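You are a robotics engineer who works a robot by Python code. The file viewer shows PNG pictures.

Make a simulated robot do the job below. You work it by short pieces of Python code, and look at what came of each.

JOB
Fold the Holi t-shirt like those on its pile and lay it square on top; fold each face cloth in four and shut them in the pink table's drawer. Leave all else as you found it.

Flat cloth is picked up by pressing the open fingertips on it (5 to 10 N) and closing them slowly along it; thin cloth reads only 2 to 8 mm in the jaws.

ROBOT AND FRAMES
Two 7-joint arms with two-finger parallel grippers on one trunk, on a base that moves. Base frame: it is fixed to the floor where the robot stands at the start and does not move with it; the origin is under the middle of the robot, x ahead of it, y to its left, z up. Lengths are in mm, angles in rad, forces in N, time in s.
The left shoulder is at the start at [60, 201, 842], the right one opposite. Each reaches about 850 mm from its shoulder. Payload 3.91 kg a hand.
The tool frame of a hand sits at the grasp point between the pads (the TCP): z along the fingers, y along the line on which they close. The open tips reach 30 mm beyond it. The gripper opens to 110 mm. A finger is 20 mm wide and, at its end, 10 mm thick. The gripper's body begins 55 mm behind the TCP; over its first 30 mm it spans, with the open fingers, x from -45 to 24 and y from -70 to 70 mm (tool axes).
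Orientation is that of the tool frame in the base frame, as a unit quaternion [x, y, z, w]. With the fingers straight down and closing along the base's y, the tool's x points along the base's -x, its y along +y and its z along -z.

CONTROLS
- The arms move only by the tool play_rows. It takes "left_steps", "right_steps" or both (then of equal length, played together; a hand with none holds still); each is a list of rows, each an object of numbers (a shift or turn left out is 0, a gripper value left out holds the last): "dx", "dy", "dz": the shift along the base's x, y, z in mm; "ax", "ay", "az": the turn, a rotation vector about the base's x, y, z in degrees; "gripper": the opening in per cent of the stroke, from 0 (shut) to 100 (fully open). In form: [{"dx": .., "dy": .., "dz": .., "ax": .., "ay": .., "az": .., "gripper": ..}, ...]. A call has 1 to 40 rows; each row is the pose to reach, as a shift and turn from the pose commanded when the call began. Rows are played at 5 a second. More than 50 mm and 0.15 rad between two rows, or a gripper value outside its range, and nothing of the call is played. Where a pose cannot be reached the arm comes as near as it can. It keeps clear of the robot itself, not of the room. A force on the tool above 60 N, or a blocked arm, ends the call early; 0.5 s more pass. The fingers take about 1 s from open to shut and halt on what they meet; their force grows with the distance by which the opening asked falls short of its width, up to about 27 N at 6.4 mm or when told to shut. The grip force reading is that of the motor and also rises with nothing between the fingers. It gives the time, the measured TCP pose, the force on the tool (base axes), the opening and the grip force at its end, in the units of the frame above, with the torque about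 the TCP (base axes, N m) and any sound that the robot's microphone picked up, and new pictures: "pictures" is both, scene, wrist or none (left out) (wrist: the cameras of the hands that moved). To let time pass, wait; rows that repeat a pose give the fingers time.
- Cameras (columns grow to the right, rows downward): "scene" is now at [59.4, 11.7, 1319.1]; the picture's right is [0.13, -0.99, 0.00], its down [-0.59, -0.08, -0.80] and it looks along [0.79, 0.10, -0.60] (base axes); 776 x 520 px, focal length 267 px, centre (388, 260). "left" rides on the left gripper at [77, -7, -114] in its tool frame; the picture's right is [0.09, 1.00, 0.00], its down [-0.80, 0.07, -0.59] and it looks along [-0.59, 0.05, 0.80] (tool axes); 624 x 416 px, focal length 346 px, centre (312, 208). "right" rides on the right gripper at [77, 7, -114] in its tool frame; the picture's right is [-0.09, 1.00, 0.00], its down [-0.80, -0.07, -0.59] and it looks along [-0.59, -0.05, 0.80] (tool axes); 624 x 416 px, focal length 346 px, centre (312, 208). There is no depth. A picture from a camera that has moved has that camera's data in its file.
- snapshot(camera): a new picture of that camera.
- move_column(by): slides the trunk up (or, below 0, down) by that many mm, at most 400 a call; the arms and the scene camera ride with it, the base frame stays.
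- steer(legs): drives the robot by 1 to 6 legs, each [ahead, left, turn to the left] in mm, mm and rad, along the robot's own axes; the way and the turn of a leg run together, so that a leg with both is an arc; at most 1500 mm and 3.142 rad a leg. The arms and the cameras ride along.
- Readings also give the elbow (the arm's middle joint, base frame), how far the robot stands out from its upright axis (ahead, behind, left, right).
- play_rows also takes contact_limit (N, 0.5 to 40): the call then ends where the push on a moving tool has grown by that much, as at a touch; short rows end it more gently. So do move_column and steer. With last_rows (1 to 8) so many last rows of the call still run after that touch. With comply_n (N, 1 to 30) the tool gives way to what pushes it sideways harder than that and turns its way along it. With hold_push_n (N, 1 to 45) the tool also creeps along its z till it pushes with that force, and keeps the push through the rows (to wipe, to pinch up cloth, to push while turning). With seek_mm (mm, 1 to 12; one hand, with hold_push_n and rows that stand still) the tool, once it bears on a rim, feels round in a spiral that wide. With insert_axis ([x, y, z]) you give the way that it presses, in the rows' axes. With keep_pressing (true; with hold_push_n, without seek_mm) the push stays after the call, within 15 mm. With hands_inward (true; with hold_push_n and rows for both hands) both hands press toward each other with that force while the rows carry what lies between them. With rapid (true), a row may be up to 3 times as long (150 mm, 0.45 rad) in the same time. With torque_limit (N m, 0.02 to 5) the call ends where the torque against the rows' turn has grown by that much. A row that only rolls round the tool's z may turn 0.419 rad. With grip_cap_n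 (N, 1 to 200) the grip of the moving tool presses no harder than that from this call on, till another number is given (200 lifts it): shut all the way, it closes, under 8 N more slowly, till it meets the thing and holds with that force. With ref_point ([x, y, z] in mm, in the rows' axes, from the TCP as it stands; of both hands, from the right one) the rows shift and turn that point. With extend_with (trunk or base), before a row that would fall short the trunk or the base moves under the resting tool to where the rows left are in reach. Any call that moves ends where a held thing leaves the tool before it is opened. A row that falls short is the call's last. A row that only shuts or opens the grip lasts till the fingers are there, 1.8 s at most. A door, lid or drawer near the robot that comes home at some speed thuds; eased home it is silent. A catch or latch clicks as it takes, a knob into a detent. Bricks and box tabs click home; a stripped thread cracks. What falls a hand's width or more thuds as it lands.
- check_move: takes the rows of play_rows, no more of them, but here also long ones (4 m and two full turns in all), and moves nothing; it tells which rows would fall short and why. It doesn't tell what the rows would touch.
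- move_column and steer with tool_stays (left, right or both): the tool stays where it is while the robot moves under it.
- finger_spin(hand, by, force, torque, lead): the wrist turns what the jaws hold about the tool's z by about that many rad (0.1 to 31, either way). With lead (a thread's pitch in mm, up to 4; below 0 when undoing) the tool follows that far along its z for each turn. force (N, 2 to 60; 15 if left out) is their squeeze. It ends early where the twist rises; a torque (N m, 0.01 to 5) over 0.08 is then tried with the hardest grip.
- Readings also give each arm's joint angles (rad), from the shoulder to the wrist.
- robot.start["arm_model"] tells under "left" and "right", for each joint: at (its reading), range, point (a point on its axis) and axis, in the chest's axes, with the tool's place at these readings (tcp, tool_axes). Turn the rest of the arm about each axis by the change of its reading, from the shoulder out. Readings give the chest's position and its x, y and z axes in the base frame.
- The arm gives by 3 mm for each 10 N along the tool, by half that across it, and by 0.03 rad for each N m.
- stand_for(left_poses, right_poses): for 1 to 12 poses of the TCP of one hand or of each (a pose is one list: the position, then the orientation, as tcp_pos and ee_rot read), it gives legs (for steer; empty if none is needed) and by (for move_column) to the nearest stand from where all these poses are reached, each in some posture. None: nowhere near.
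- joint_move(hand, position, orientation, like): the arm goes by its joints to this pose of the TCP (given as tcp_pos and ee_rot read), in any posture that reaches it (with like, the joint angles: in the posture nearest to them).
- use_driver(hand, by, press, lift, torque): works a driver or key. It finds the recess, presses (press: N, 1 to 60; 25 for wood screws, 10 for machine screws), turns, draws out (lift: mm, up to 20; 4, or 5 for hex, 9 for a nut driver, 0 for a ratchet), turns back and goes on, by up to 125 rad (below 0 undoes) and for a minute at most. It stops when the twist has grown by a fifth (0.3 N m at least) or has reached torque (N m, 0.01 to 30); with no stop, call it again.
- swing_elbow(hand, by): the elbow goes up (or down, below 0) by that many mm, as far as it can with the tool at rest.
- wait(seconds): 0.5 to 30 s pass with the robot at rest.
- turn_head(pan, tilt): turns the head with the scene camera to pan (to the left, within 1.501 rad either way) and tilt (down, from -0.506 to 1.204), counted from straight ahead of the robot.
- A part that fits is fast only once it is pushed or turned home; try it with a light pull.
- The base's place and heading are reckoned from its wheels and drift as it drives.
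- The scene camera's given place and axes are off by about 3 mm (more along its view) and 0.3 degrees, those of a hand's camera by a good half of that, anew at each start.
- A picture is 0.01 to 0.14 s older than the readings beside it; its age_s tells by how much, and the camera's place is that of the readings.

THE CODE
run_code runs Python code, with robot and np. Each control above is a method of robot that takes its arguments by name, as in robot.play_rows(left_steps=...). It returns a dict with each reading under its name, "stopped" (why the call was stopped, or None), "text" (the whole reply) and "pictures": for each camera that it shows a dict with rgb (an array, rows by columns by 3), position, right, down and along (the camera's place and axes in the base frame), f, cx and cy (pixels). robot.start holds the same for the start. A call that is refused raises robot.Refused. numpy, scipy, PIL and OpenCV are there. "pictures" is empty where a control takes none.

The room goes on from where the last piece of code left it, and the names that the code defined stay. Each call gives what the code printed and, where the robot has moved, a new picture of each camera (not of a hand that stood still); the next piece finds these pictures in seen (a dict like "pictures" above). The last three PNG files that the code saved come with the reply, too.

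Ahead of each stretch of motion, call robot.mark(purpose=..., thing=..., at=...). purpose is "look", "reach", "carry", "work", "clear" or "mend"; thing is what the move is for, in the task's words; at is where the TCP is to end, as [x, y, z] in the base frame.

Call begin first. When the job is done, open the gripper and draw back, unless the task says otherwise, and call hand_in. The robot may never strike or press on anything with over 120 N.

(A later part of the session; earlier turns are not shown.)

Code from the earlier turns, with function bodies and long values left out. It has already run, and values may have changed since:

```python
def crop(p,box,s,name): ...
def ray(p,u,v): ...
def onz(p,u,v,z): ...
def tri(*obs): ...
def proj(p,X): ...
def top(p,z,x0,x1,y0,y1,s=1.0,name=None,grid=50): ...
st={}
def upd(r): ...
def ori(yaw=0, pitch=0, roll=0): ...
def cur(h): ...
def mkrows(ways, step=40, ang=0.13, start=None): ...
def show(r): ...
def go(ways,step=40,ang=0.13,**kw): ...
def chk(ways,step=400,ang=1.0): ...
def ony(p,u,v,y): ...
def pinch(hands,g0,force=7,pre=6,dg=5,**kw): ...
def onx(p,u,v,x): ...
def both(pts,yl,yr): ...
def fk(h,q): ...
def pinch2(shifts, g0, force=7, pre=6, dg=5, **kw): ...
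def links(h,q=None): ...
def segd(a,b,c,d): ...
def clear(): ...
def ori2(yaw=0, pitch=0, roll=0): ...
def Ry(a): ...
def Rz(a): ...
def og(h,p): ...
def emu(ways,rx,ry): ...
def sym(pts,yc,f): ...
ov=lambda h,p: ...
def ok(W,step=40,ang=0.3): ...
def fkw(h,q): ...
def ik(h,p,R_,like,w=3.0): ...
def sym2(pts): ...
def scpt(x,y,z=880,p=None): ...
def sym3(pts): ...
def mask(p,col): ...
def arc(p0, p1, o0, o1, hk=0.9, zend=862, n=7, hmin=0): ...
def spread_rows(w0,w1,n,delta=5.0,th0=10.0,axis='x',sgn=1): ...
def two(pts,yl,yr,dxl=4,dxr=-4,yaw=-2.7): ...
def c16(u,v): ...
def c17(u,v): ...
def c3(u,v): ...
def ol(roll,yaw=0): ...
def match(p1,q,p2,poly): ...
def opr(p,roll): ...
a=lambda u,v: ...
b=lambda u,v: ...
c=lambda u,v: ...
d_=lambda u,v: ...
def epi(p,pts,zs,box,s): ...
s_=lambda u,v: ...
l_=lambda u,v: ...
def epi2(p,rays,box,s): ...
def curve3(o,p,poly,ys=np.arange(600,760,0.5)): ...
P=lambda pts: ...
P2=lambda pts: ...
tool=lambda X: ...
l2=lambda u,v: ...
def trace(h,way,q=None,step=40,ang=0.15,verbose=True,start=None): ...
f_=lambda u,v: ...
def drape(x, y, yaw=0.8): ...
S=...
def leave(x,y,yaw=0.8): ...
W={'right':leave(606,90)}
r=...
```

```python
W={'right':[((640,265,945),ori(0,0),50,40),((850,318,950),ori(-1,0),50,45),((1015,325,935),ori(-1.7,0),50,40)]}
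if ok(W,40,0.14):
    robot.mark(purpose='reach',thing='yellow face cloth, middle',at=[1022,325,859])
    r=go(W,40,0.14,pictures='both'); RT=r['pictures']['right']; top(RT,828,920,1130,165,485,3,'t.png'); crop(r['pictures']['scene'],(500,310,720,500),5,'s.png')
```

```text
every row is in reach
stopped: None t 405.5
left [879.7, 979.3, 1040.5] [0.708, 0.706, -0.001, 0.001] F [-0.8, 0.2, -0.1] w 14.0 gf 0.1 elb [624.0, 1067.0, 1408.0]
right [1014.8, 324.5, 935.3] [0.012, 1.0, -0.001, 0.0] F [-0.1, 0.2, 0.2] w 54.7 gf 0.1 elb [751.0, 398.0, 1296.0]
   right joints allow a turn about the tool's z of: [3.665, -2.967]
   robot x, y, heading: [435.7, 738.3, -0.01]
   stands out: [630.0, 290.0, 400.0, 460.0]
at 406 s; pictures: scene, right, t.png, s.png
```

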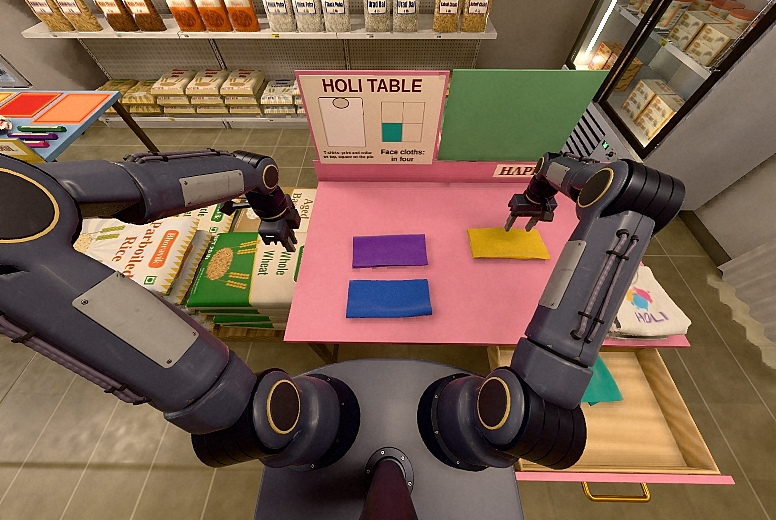

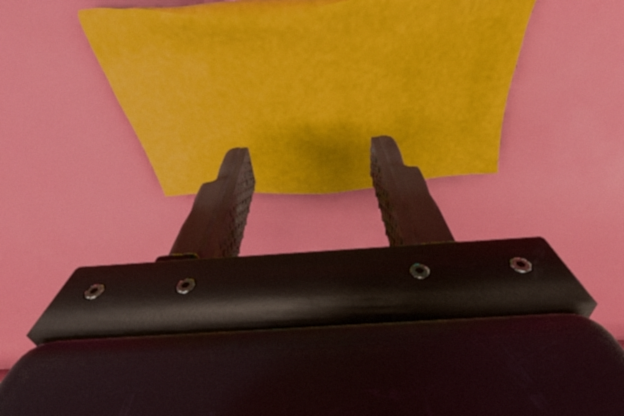

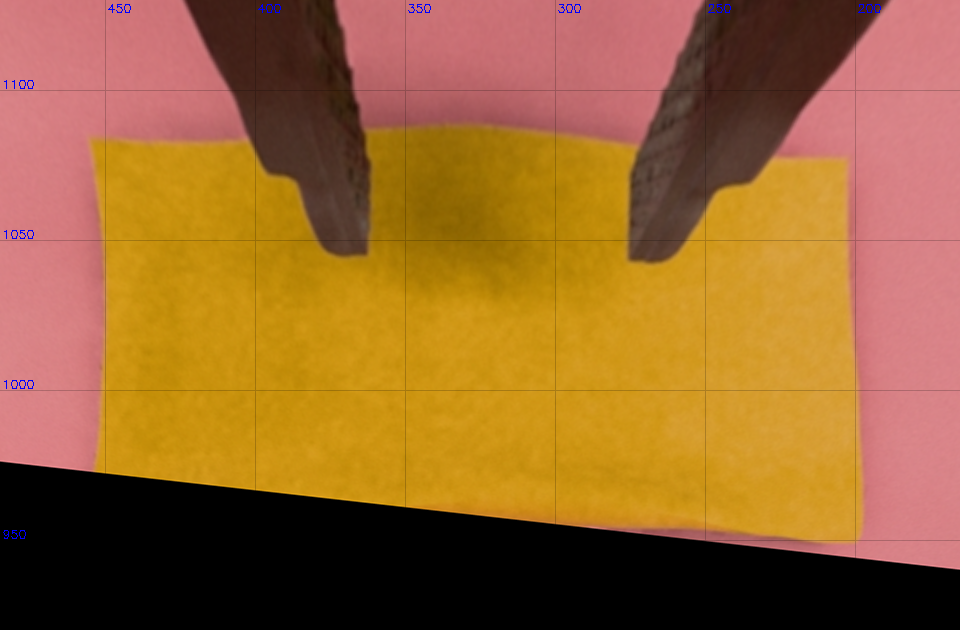

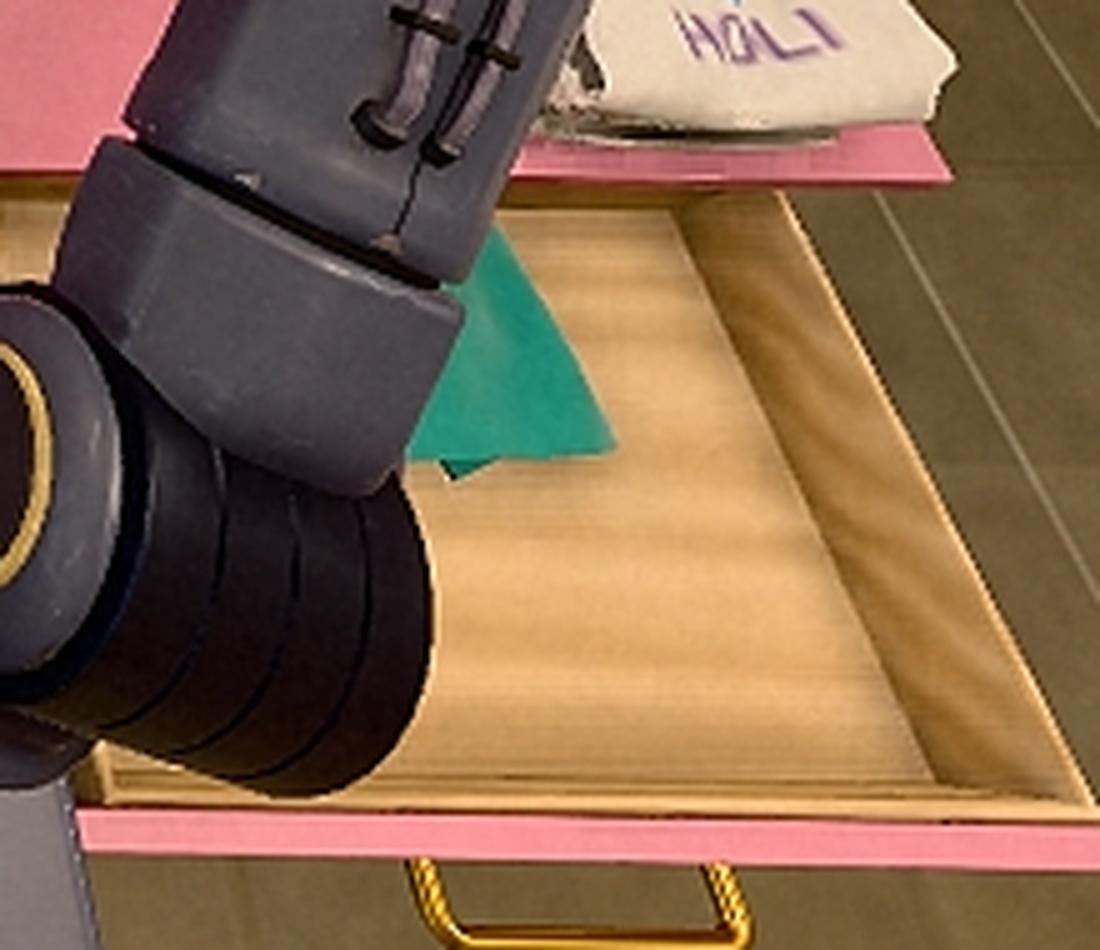

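```python
S=r['pictures']['scene']; print(onz(S,500+455/5,310+478/5,713).round(),onz(S,500+615/5,310+448/5,722).round())
robot.mark(purpose='reach',thing='yellow face cloth, middle',at=[1022,326,858])
r=go({'right':[((1022,326,880),ori(-1.7,0),50,25),((1022,326,859),ori(-1.7,0),50,11)]},25,0.14)
robot.mark(purpose='work',thing='yellow face cloth: pinch its middle',at=[1022,326,855])
r=pinch2({'right':(0,0)},50,force=9,pre=5,dg=5,pictures='both'); RT=r['pictures']['right']; S=r['pictures']['scene']
top(S,828,920,1130,165,485,3,'t.png')
```

```text
[536. 164. 713.] [550.  73. 722.]
stopped: None t 406.9
left [879.7, 979.3, 1040.5] [0.708, 0.706, -0.001, 0.001] F [-0.8, 0.2, -0.2] w 14.0 gf 0.1 elb [624.0, 1067.0, 1408.0]
right [1021.9, 326.3, 859.0] [0.017, 1.0, -0.001, -0.001] F [-0.3, 0.5, 1.6] w 54.7 gf 0.0 elb [776.0, 395.0, 1248.0]
   right joints allow a turn about the tool's z of: [3.665, -2.967]
   robot x, y, heading: [435.7, 738.3, -0.01]
   stands out: [640.0, 290.0, 400.0, 460.0]
stopped: None t 410.8
left [879.5, 979.7, 1040.4] [0.708, 0.706, -0.001, 0.001] F [-0.8, 0.2, -0.1] w 14.0 gf 0.0 elb [625.0, 1067.0, 1408.0]
right [1022.8, 326.5, 857.3] [0.017, 1.0, 0.001, 0.002] F [-0.7, 0.4, 8.7] w 9.2 gf 26.6 elb [776.0, 394.0, 1246.0]
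   right joints allow a turn about the tool's z of: [3.665, -2.967]
   robot x, y, heading: [435.7, 738.3, -0.01]
   stands out: [640.0, 290.0, 400.0, 460.0]
at 411 s; pictures: scene, right, t.png
```

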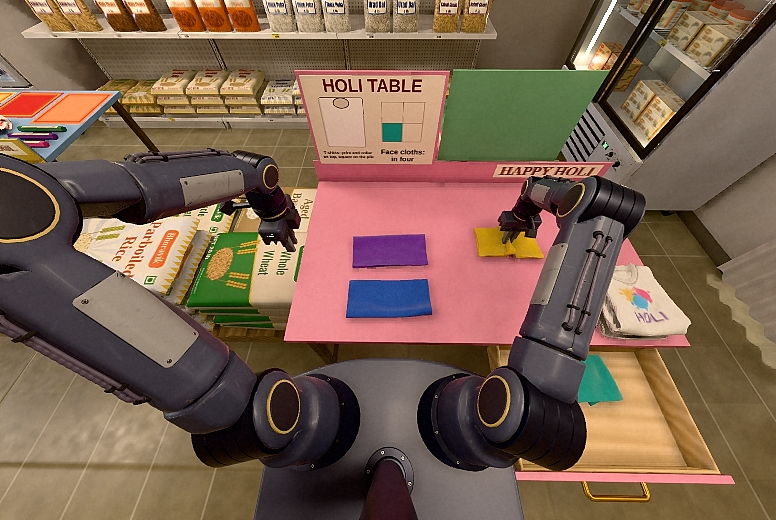

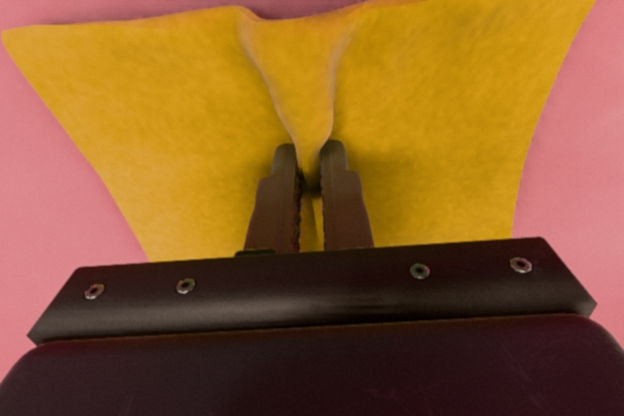

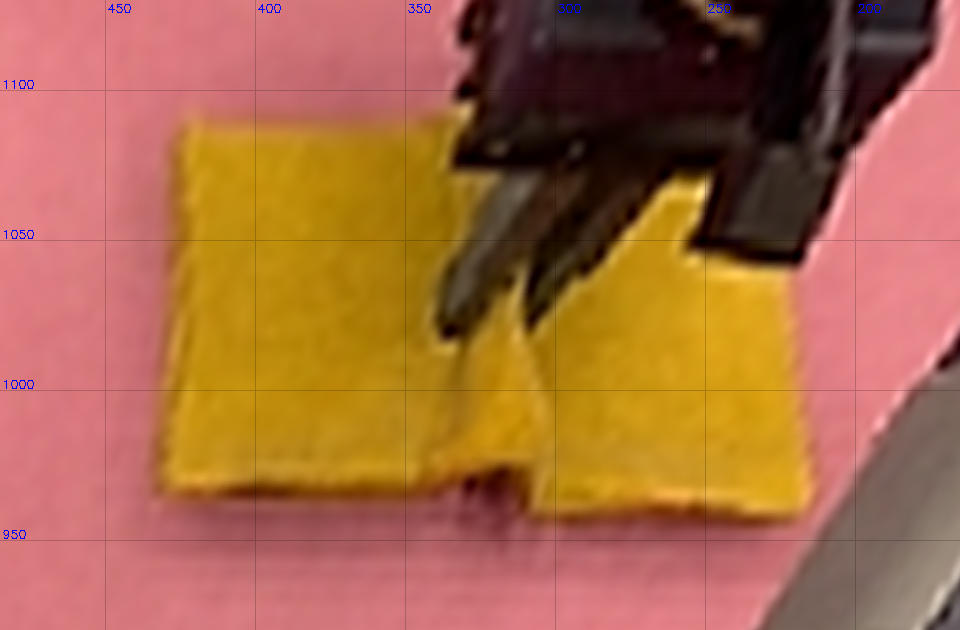

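```python
robot.mark(purpose='carry',thing='yellow face cloth',at=[850,340,1005])
r=go({'right':[((1022,326,900),ori(-1,0),0,15),((1005,328,995),ori(0,0),0,28),((850,340,1005),ori(0,0,10),0,35)]},25,0.14,pictures='both'); S=r['pictures']['scene']
crop(S,(460,220,600,360),7,'s.png')
```

```text
stopped: None t 413.7
left [879.7, 979.4, 1040.5] [0.708, 0.706, -0.002, 0.001] F [-0.8, 0.3, -0.2] w 14.0 gf 0.1 elb [625.0, 1067.0, 1407.0]
right [849.6, 340.0, 1000.8] [0.0, 0.996, 0.085, -0.003] F [-0.4, 0.1, -0.5] w 8.5 gf 26.2 elb [617.0, 384.0, 1397.0]
   right joints allow a turn about the tool's z of: [4.363, -2.793]
   robot x, y, heading: [435.7, 738.3, -0.01]
   stands out: [500.0, 290.0, 400.0, 480.0]
at 414 s; pictures: scene, right, s.png
```

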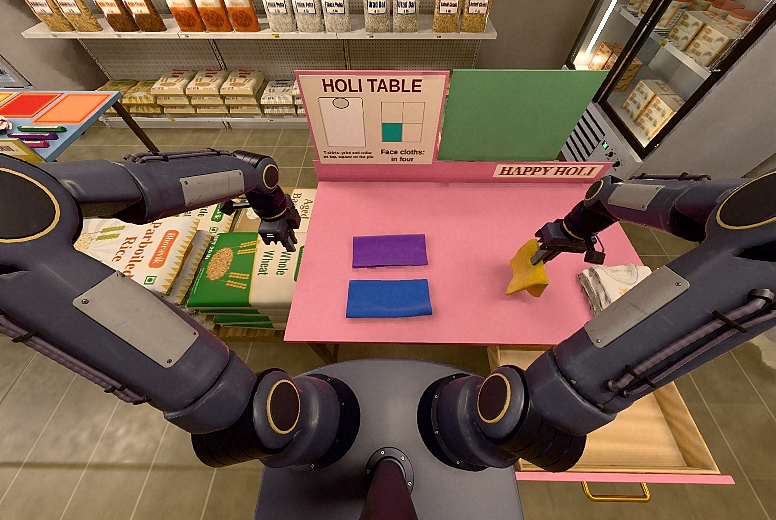

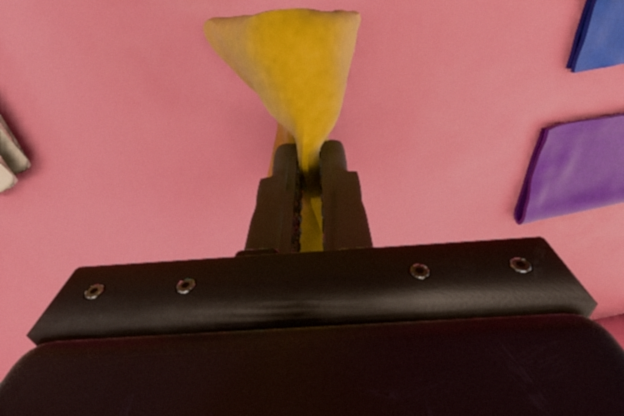

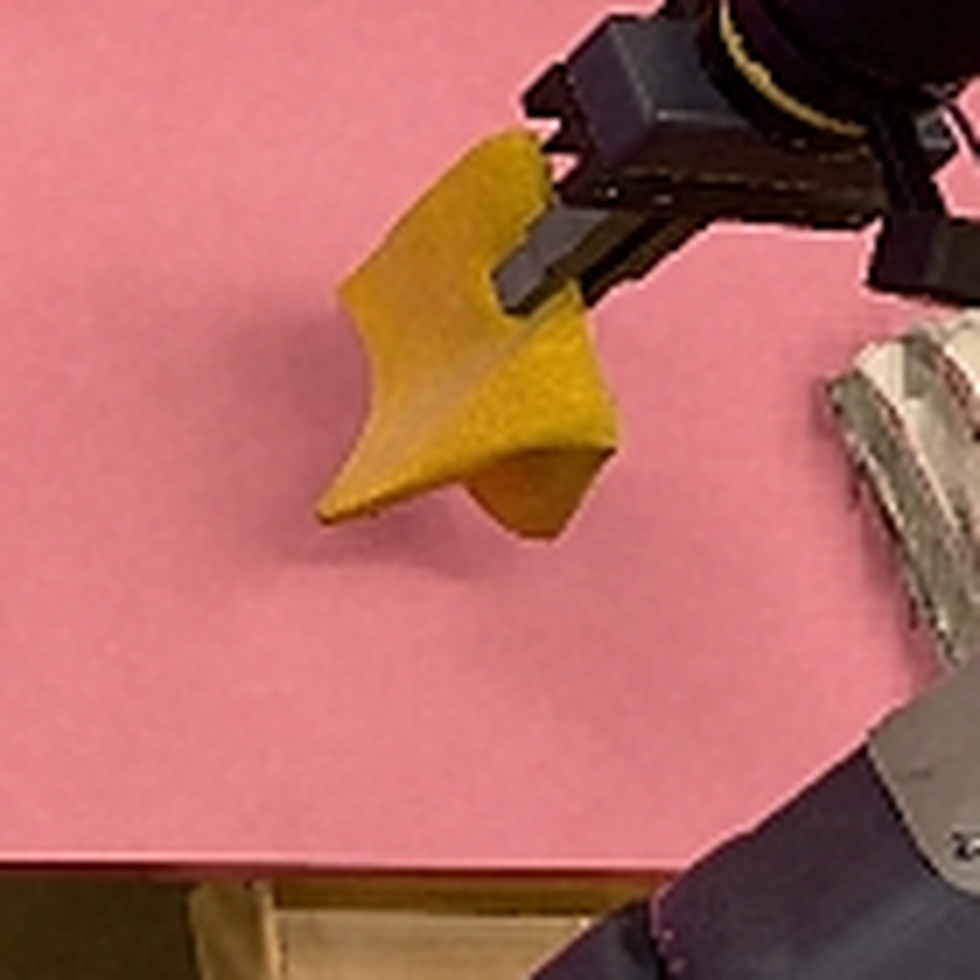

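```python
def drape2(x,y,L=235,yaw=0.8):
    return [((x,y+L+12,880),ori(yaw,0,28),0,30),((x,y+L,846),ori(yaw,0,32),0,18),((x,y+0.70*L,824),ori(yaw,0,35),0,22),((x,y+0.45*L,801),ori(yaw,0,38),0,22),((x,y+0.22*L,776),ori(yaw,0,40),0,20),((x,y+14,757),ori(yaw,0,42),0,18),((x,y,750),ori(yaw,0,42),0,10)]
W={'right':[((640,335,1000),ori(0.8,0,18),0,40),((490,330,950),ori(0.8,0,25),0,35)]+drape2(468,90,225)}
trace('right',W['right']); print(len(mkrows(W,30,0.14)['right_steps']))
if ok(W,30,0.14):
    robot.mark(purpose='carry',thing='yellow face cloth: lay it folded in the drawer',at=[468,90,750])
    r=go(W,30,0.14,pictures='both'); print(st['right_joint angles']); S=r['pictures']['scene']; crop(S,(500,310,720,500),5,'s.png')
```

```text
[ 640.  335. 1000.] [ 0.68  0.03 -0.31  2.15 -0.02  0.93 -1.  ] elb [ 502.  414. 1436.] err 0.0 maxdq 0.14
   [490. 330. 950.] [ 1.07  0.16 -0.55  2.21  0.1   0.88 -1.71] elb [ 521.  375. 1417.] err 0.0 maxdq 0.25
   [468. 327. 880.] [ 1.27  0.45 -0.45  2.15  0.26  0.74 -1.92] elb [ 538.  298. 1358.] err 0.0 maxdq 0.29
   [468. 315. 846.] [ 1.31  0.61 -0.41  2.03  0.29  0.78 -1.93] elb [ 543.  264. 1317.] err 0.0 maxdq 0.16
   [468. 248. 824.] [ 1.34  0.76 -0.4   1.71  0.29  1.   -1.89] elb [ 546.  238. 1274.] err 0.0 maxdq 0.31
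   [468. 191. 801.] [ 1.38  0.91 -0.39  1.4   0.29  1.2  -1.85] elb [ 543.  217. 1225.] err 0.0 maxdq 0.31
   [468. 140. 776.] [ 1.43  1.08 -0.37  1.06  0.29  1.39 -1.8 ] elb [ 534.  202. 1168.] err 0.0 maxdq 0.34
   [468. 104. 757.] [ 1.49  1.25 -0.36  0.73  0.3   1.58 -1.75] elb [ 520.  198. 1113.] err 0.0 maxdq 0.33
   [468.  90. 750.] [ 1.51  1.32 -0.36  0.59  0.3   1.65 -1.73] elb [ 513.  199. 1089.] err 0.0 maxdq 0.15
32
every row is in reach
stopped: None t 422.1
left [879.6, 978.9, 1040.6] [0.708, 0.706, -0.001, 0.001] F [-0.8, 0.2, -0.2] w 14.0 gf 0.1 elb [626.0, 1067.0, 1407.0]
right [466.8, 89.0, 750.6] [-0.008, 0.933, 0.361, 0.005] F [-0.5, 1.9, 2.5] w 8.7 gf 26.2 elb [511.0, 200.0, 1086.0]
   right joints allow a turn about the tool's z of: [4.887, -1.396]
   robot x, y, heading: [435.7, 738.3, -0.01]
   stands out: [500.0, 290.0, 400.0, 840.0]
[1.517, 1.326, -0.368, 0.562, 0.316, 1.674, -1.738]
at 422 s; pictures: scene, right, s.png
```

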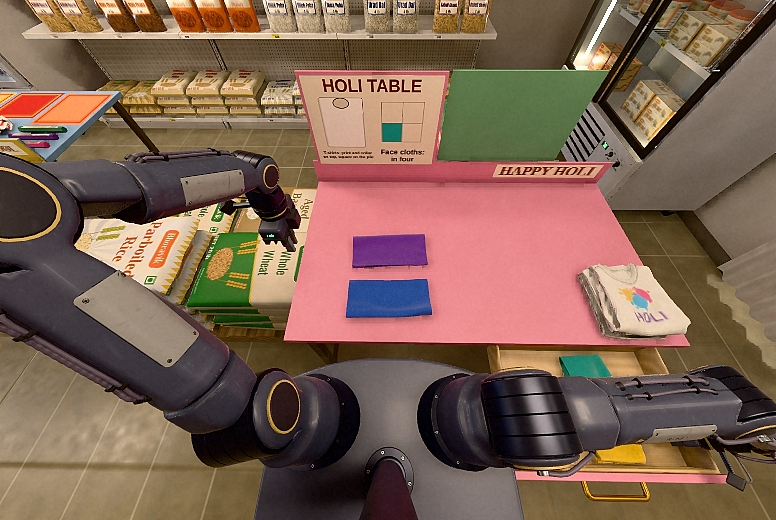

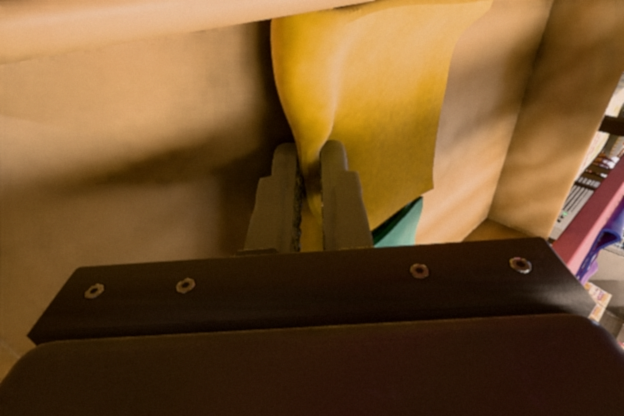

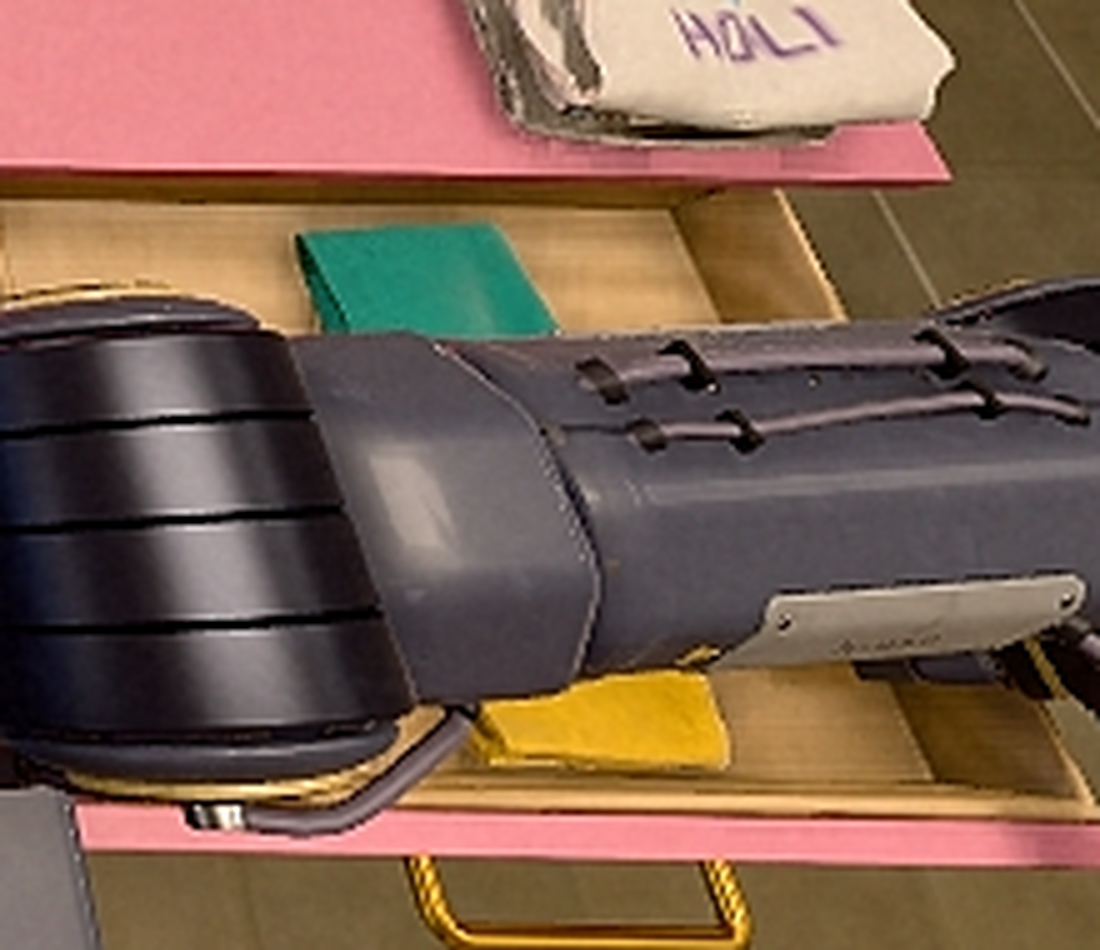

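```python
W={'right':leave(468,90)[:-1]+[((485,150,880),ori(0.8,0,0),50,35)]}
if ok(W,30,0.14):
    robot.mark(purpose='clear',thing='yellow face cloth',at=[485,150,880])
    r=go(W,30,0.14,pictures='both'); RT=r['pictures']['right']; top(RT,720,400,620,0,300,3.5,'t.png'); crop(RT,(180,0,460,240),4,'r.png')
```

```text
every row is in reach
stopped: None t 425.4
left [879.6, 979.0, 1040.5] [0.708, 0.706, -0.002, 0.001] F [-1.0, 0.2, -0.4] w 14.0 gf 0.1 elb [626.0, 1067.0, 1408.0]
right [486.4, 150.8, 880.0] [-0.005, 1.0, -0.001, -0.003] F [-0.1, 0.0, 0.2] w 54.7 gf 0.1 elb [541.0, 297.0, 1357.0]
   right joints allow a turn about the tool's z of: [5.585, -1.92]
   robot x, y, heading: [435.7, 738.3, -0.01]
   stands out: [500.0, 290.0, 400.0, 640.0]
at 425 s; pictures: scene, right, t.png, r.png
```

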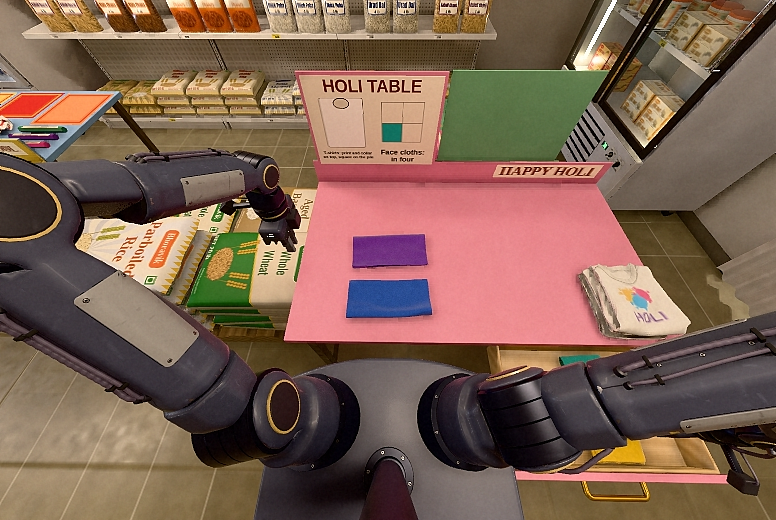

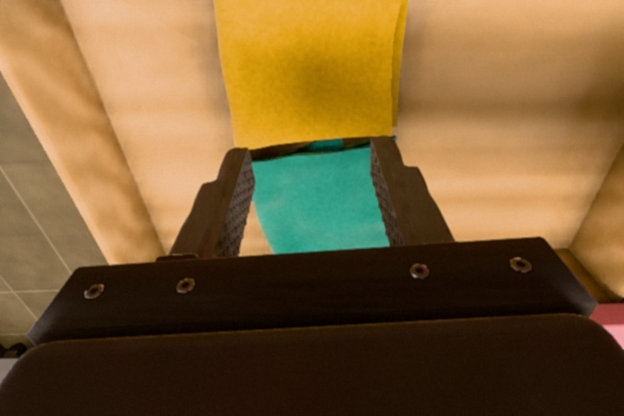

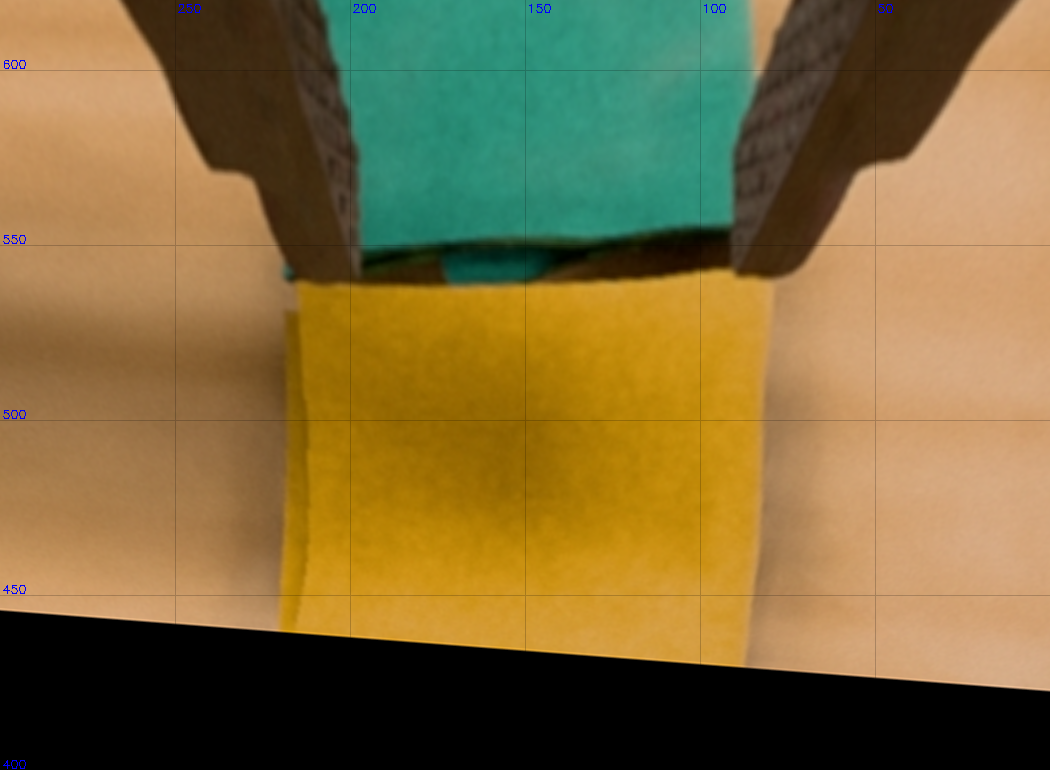

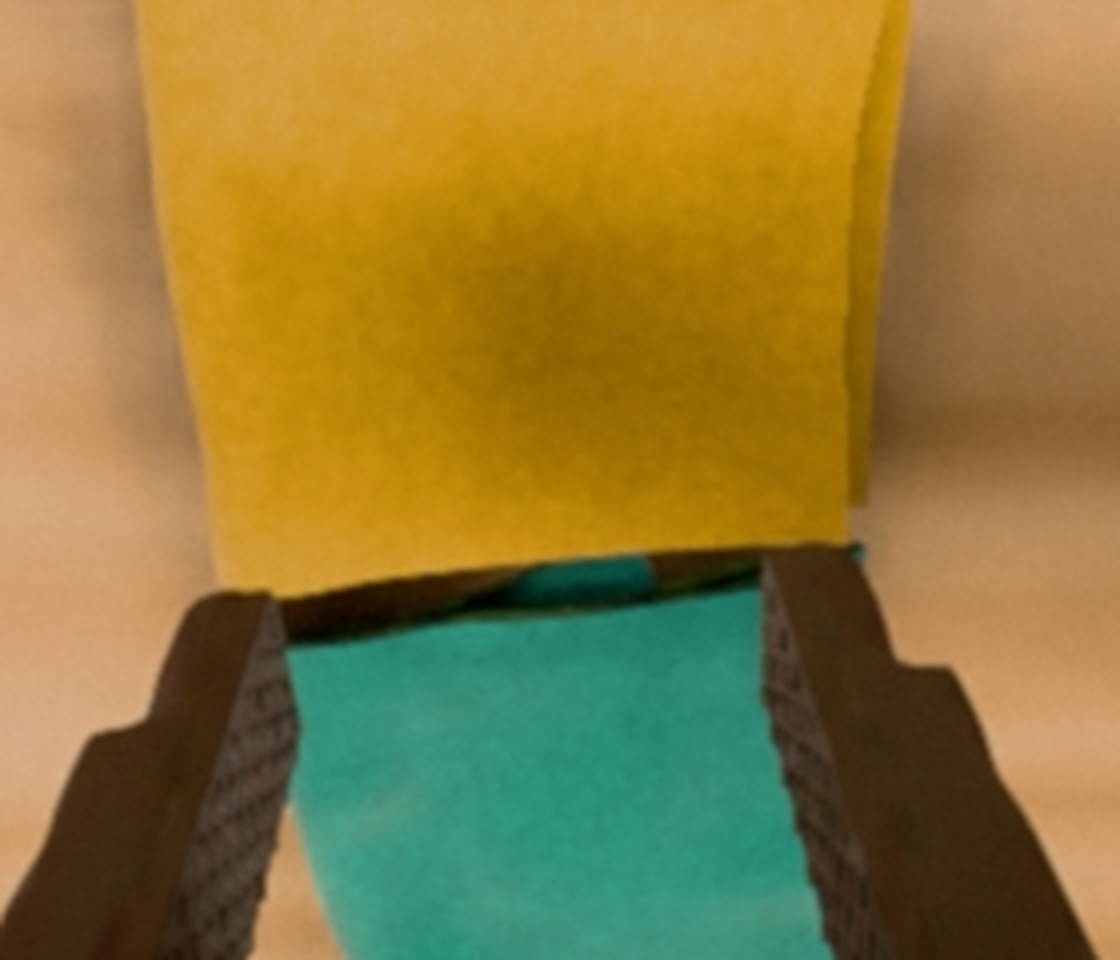

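```python
W={'right':[((470,150,790),ori(0.8,0),50,32),((470,150,760),ori(0.8,0),50,15)]}
W2={'right':W['right']+[((470,150,752),None,50),((469,52,752),None,50)]}
if ok(W2,30,0.14):
    robot.mark(purpose='reach',thing='yellow face cloth',at=[470,150,755])
    r=go(W,30,0.14)
    robot.mark(purpose='work',thing='yellow face cloth: slide it to the side of the drawer',at=[469,54,753])
    rows=[dict(dx=0.) for _ in range(4)]+[dict(dx=-0.015*s,dy=-float(s)) for s in (5,14,26,40,54,68,80,90,96)]
    r=upd(robot.play_rows(right_steps=rows,hold_push_n=3,pictures='both')); show(r)
```

```text
every row is in reach
stopped: None t 426.7
left [879.6, 978.8, 1040.7] [0.708, 0.706, -0.001, 0.001] F [-0.7, 0.3, -0.2] w 14.0 gf 0.1 elb [626.0, 1067.0, 1408.0]
right [469.1, 149.7, 760.2] [-0.006, 1.0, 0.0, 0.002] F [0.2, -0.4, 4.0] w 54.6 gf 0.0 elb [512.0, 230.0, 1264.0]
   right joints allow a turn about the tool's z of: [5.585, -2.269]
   robot x, y, heading: [435.7, 738.3, -0.01]
   stands out: [500.0, 290.0, 400.0, 640.0]
stopped: None t 429.7
left [879.6, 978.8, 1040.6] [0.708, 0.706, -0.001, 0.001] F [-0.7, 0.3, -0.1] w 14.0 gf 0.0 elb [626.0, 1067.0, 1408.0]
right [467.3, 54.0, 760.8] [-0.006, 1.0, 0.001, 0.002] F [0.0, 1.5, 3.2] w 54.6 gf 0.0 elb [527.0, 216.0, 1226.0]
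   right joints allow a turn about the tool's z of: [5.411, -1.92]
   robot x, y, heading: [435.7, 738.3, -0.01]
   stands out: [500.0, 290.0, 400.0, 740.0]
at 430 s; pictures: scene, right
```

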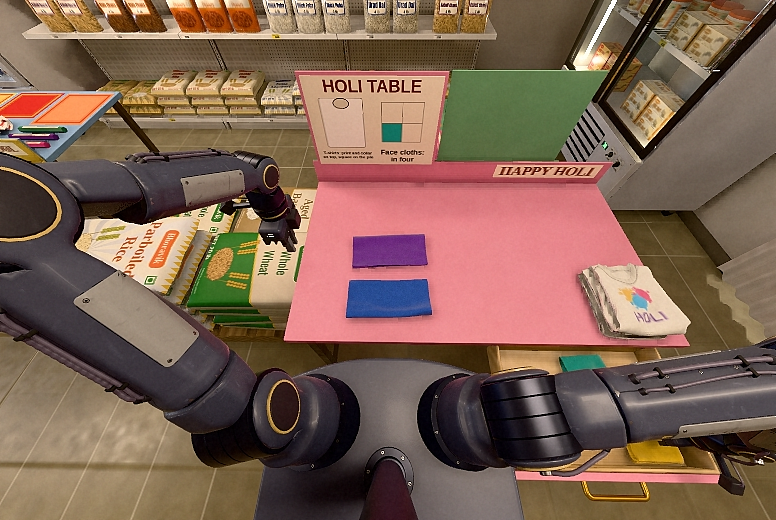

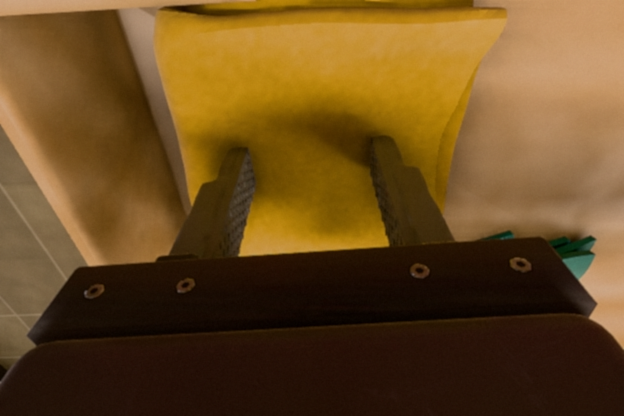

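```python
W={'right':[((468,56,790),ori(0.8,0),50,15),((505,180,805),ori(-5,0),50,35)]}
if ok(W,30,0.14):
    robot.mark(purpose='mend',thing='teal face cloth, short corner',at=[541,188,752])
    r=go(W,30,0.14,pictures='wrist'); RT=r['pictures']['right']; top(RT,721,480,620,60,260,5,'t.png',grid=20); crop(RT,(120,60,480,250),4,'r.png')
```

```text
every row is in reach
stopped: None t 431.4
left [879.7, 978.9, 1040.5] [0.708, 0.706, -0.002, 0.001] F [-0.6, 0.2, -0.2] w 14.0 gf 0.1 elb [626.0, 1067.0, 1408.0]
right [505.8, 180.9, 804.8] [0.04, 0.999, -0.003, -0.001] F [0.0, 0.0, -0.1] w 54.7 gf 0.1 elb [538.0, 259.0, 1311.0]
   right joints allow a turn about the tool's z of: [5.411, -2.618]
   robot x, y, heading: [435.7, 738.3, -0.01]
   stands out: [500.0, 290.0, 400.0, 610.0]
at 431 s; pictures: scene, right, t.png, r.png
```

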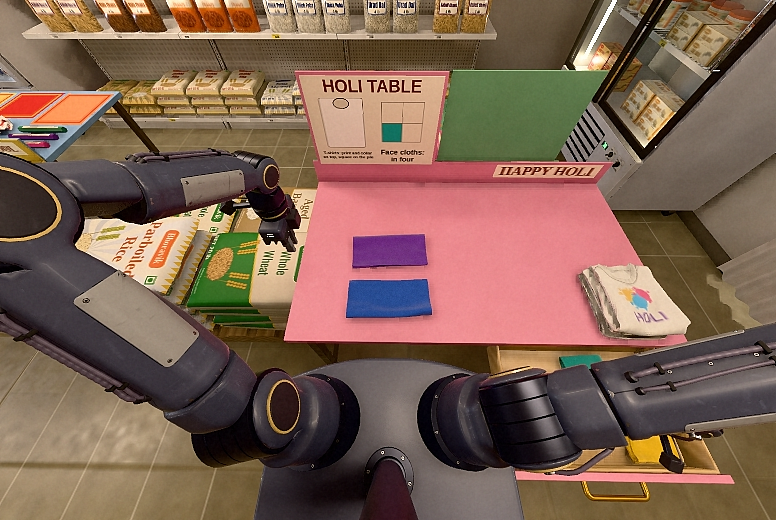

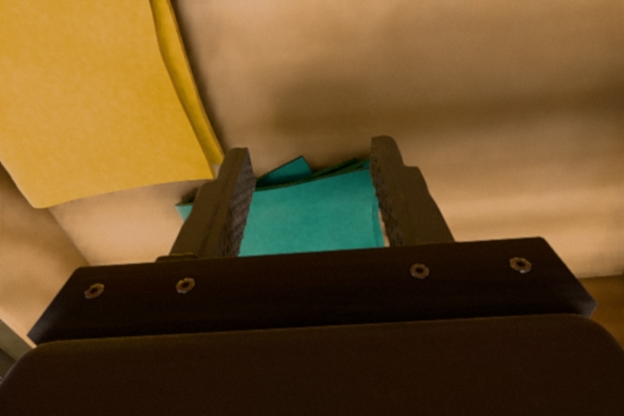

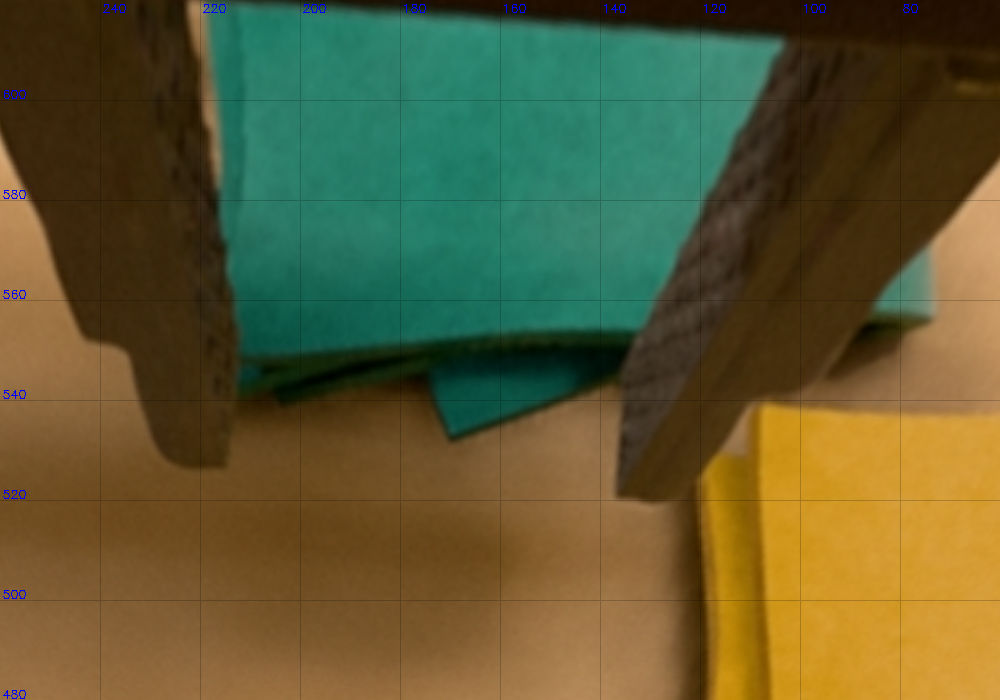

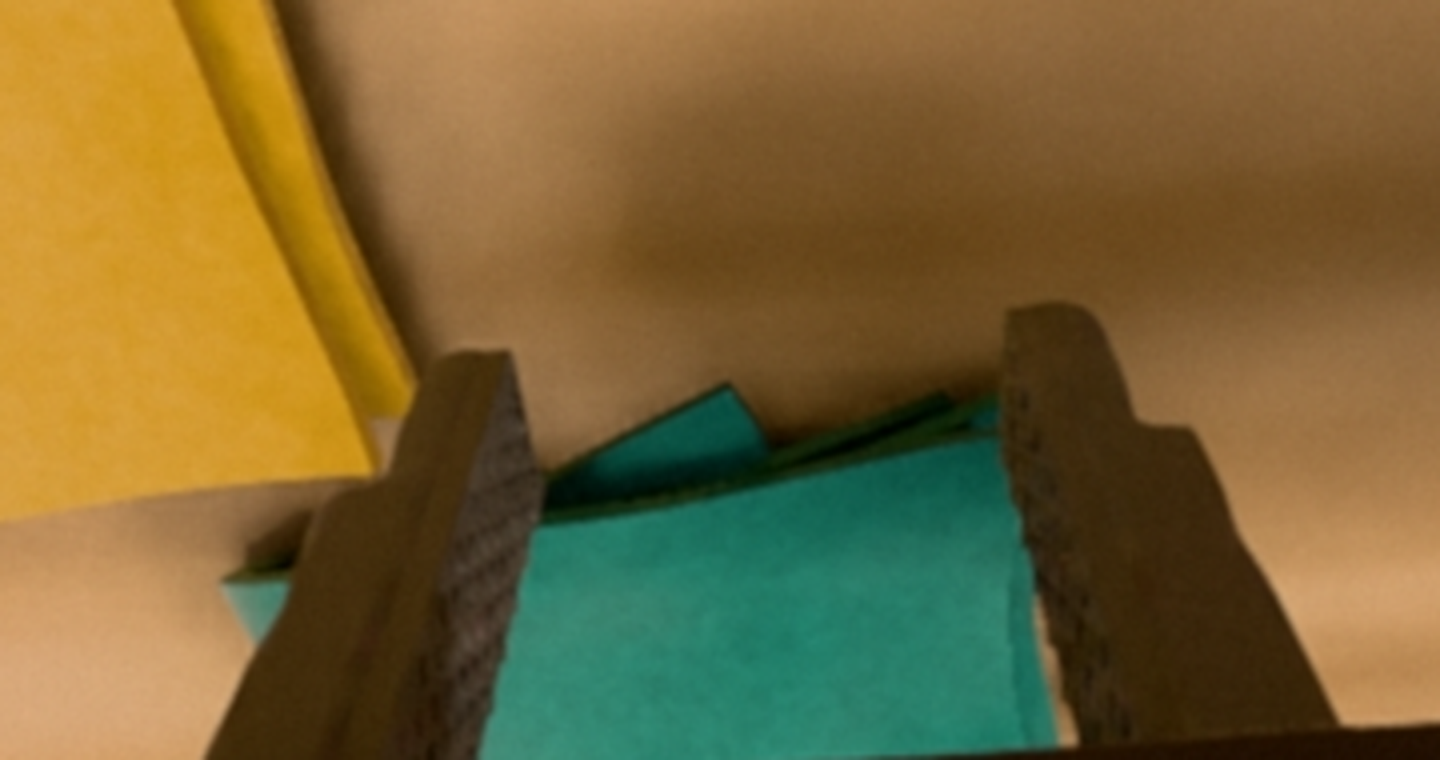

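```python
PA=np.array([539,205,728.]); yawA=-5; DL=9.0
def pose_w(w):
    th=np.degrees(np.arcsin(DL/(w+9))); q=Rz(yawA)*ori(0,0,th)
    return PA-q.apply([0,w/2,27]),q
w0=35.; p0,q0=pose_w(w0); print(p0.round(1), (p0+q0.apply([0,-w0/2-9,27])).round(1))
W={'right':[(p0+[0,0,22],q0,w0/1.1,18),(p0+[0,0,3],q0,w0/1.1,8)]}
if ok(W,30,0.14):
    r=go(W,30,0.1,pictures='wrist'); RT=r['pictures']['right']; crop(RT,(170,40,450,250),4,'r.png')
```

```text
[537.  182.4 750.8] [535.2 162.1 719. ]
every row is in reach
stopped: None t 432.8
left [879.8, 979.1, 1040.6] [0.708, 0.706, -0.001, 0.001] F [-0.8, 0.4, 0.0] w 14.0 gf 0.0 elb [626.0, 1067.0, 1407.0]
right [536.3, 180.9, 755.7] [0.043, 0.993, 0.105, 0.005] F [-0.7, 0.2, 9.8] w 34.3 gf 0.1 elb [574.0, 234.0, 1251.0]
   right joints allow a turn about the tool's z of: [5.236, -2.443]
   robot x, y, heading: [435.7, 738.3, -0.01]
   stands out: [500.0, 290.0, 400.0, 650.0]
at 433 s; pictures: scene, right, r.png
```

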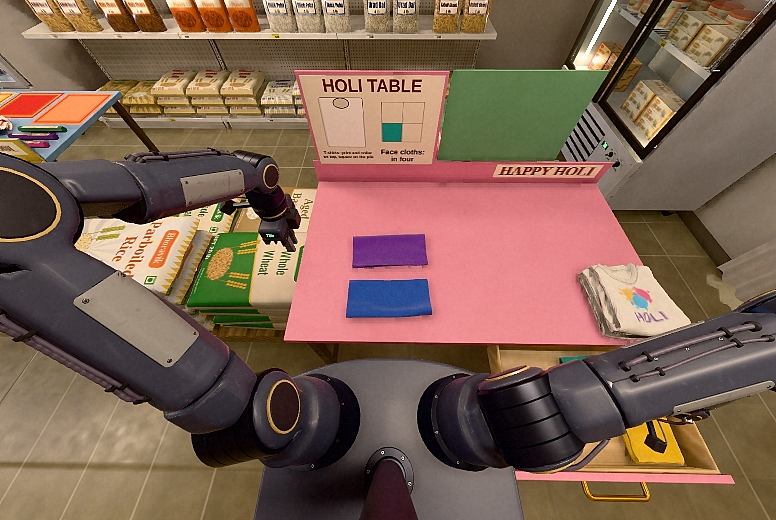

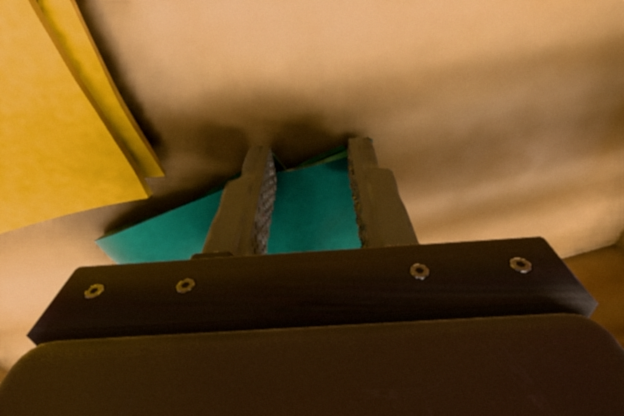

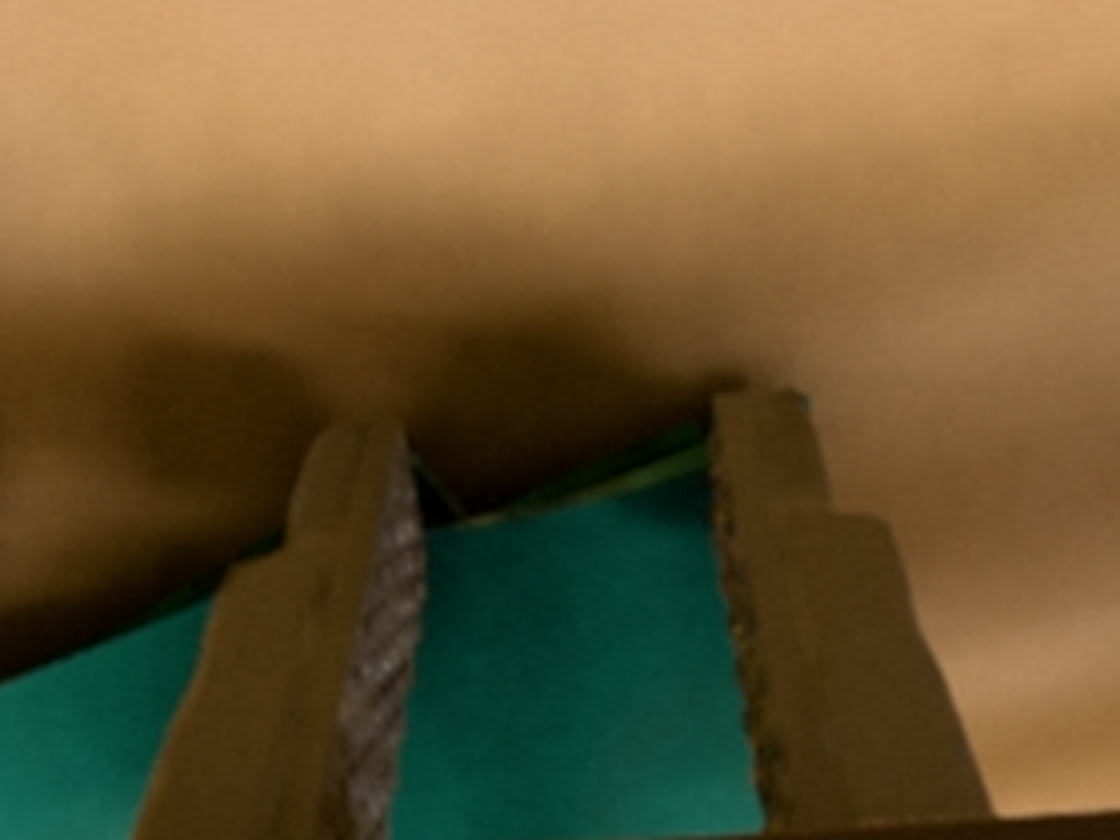

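```python
print(st['right_torque'],st['right_force'],st.get('right_mean force'))
pr,qr=cur('right'); print((pr+qr.apply([0,17.1,30])).round(1),(pr+qr.apply([0,-17.1-9,30])).round(1))
```

```text
[-0.09, -0.09, 0.02] [-0.7, 0.2, 9.8] [-0.7, 0.31, 8.19]
[538.3 203.8 729.9] [534.7 161.7 720.9]
at 433 s; pictures: none, as the robot has not moved
```

```python
ws=np.linspace(35,12.6,8); rows=[dict(gripper=35/1.1)]*2
for k in range(1,10):
    wg=ws[min(k,7)]; w=ws[min(max(k-1,0),7)]
    DL=9.0-0.7*(35-w)/22; p,q=pose_w(w); d=p-p0; a_=(q*q0.inv()).as_rotvec(degrees=True)
    rows.append(dict(dx=float(d[0]),dy=float(d[1]),dz=float(d[2]),ax=float(a_[0]),ay=float(a_[1]),az=float(a_[2]),gripper=float(wg/1.1)))
print(rows[-1])
robot.mark(purpose='mend',thing='teal face cloth: draw the short corner even',at=[float(v) for v in p])
r=upd(robot.play_rows(right_steps=rows,hold_push_n=6,pictures='wrist')); show(r); print(st['right_torque']); crop(r['pictures']['right'],(60,40,450,270),3,'r.png')
```

```text
{'dx': 0.5644007574732086, 'dy': 6.451130177637225, 'dz': -0.33301976999780436, 'ax': 10.717368816407733, 'ay': -0.9376482742619268, 'az': 0.0, 'gripper': 11.454545454545453}
stopped: None t 435.7
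left [879.8, 978.8, 1040.6] [0.708, 0.706, -0.002, 0.001] F [-0.7, 0.3, -0.2] w 14.0 gf 0.1 elb [626.0, 1067.0, 1407.0]
right [537.0, 188.2, 751.6] [0.044, 0.98, 0.196, 0.009] F [0.1, -1.9, 5.6] w 12.0 gf 1.2 elb [576.0, 225.0, 1228.0]
   right joints allow a turn about the tool's z of: [5.236, -2.269]
   robot x, y, heading: [435.7, 738.2, -0.01]
   stands out: [500.0, 290.0, 400.0, 680.0]
[-0.05, -0.1, -0.01]
at 436 s; pictures: scene, right, r.png
```

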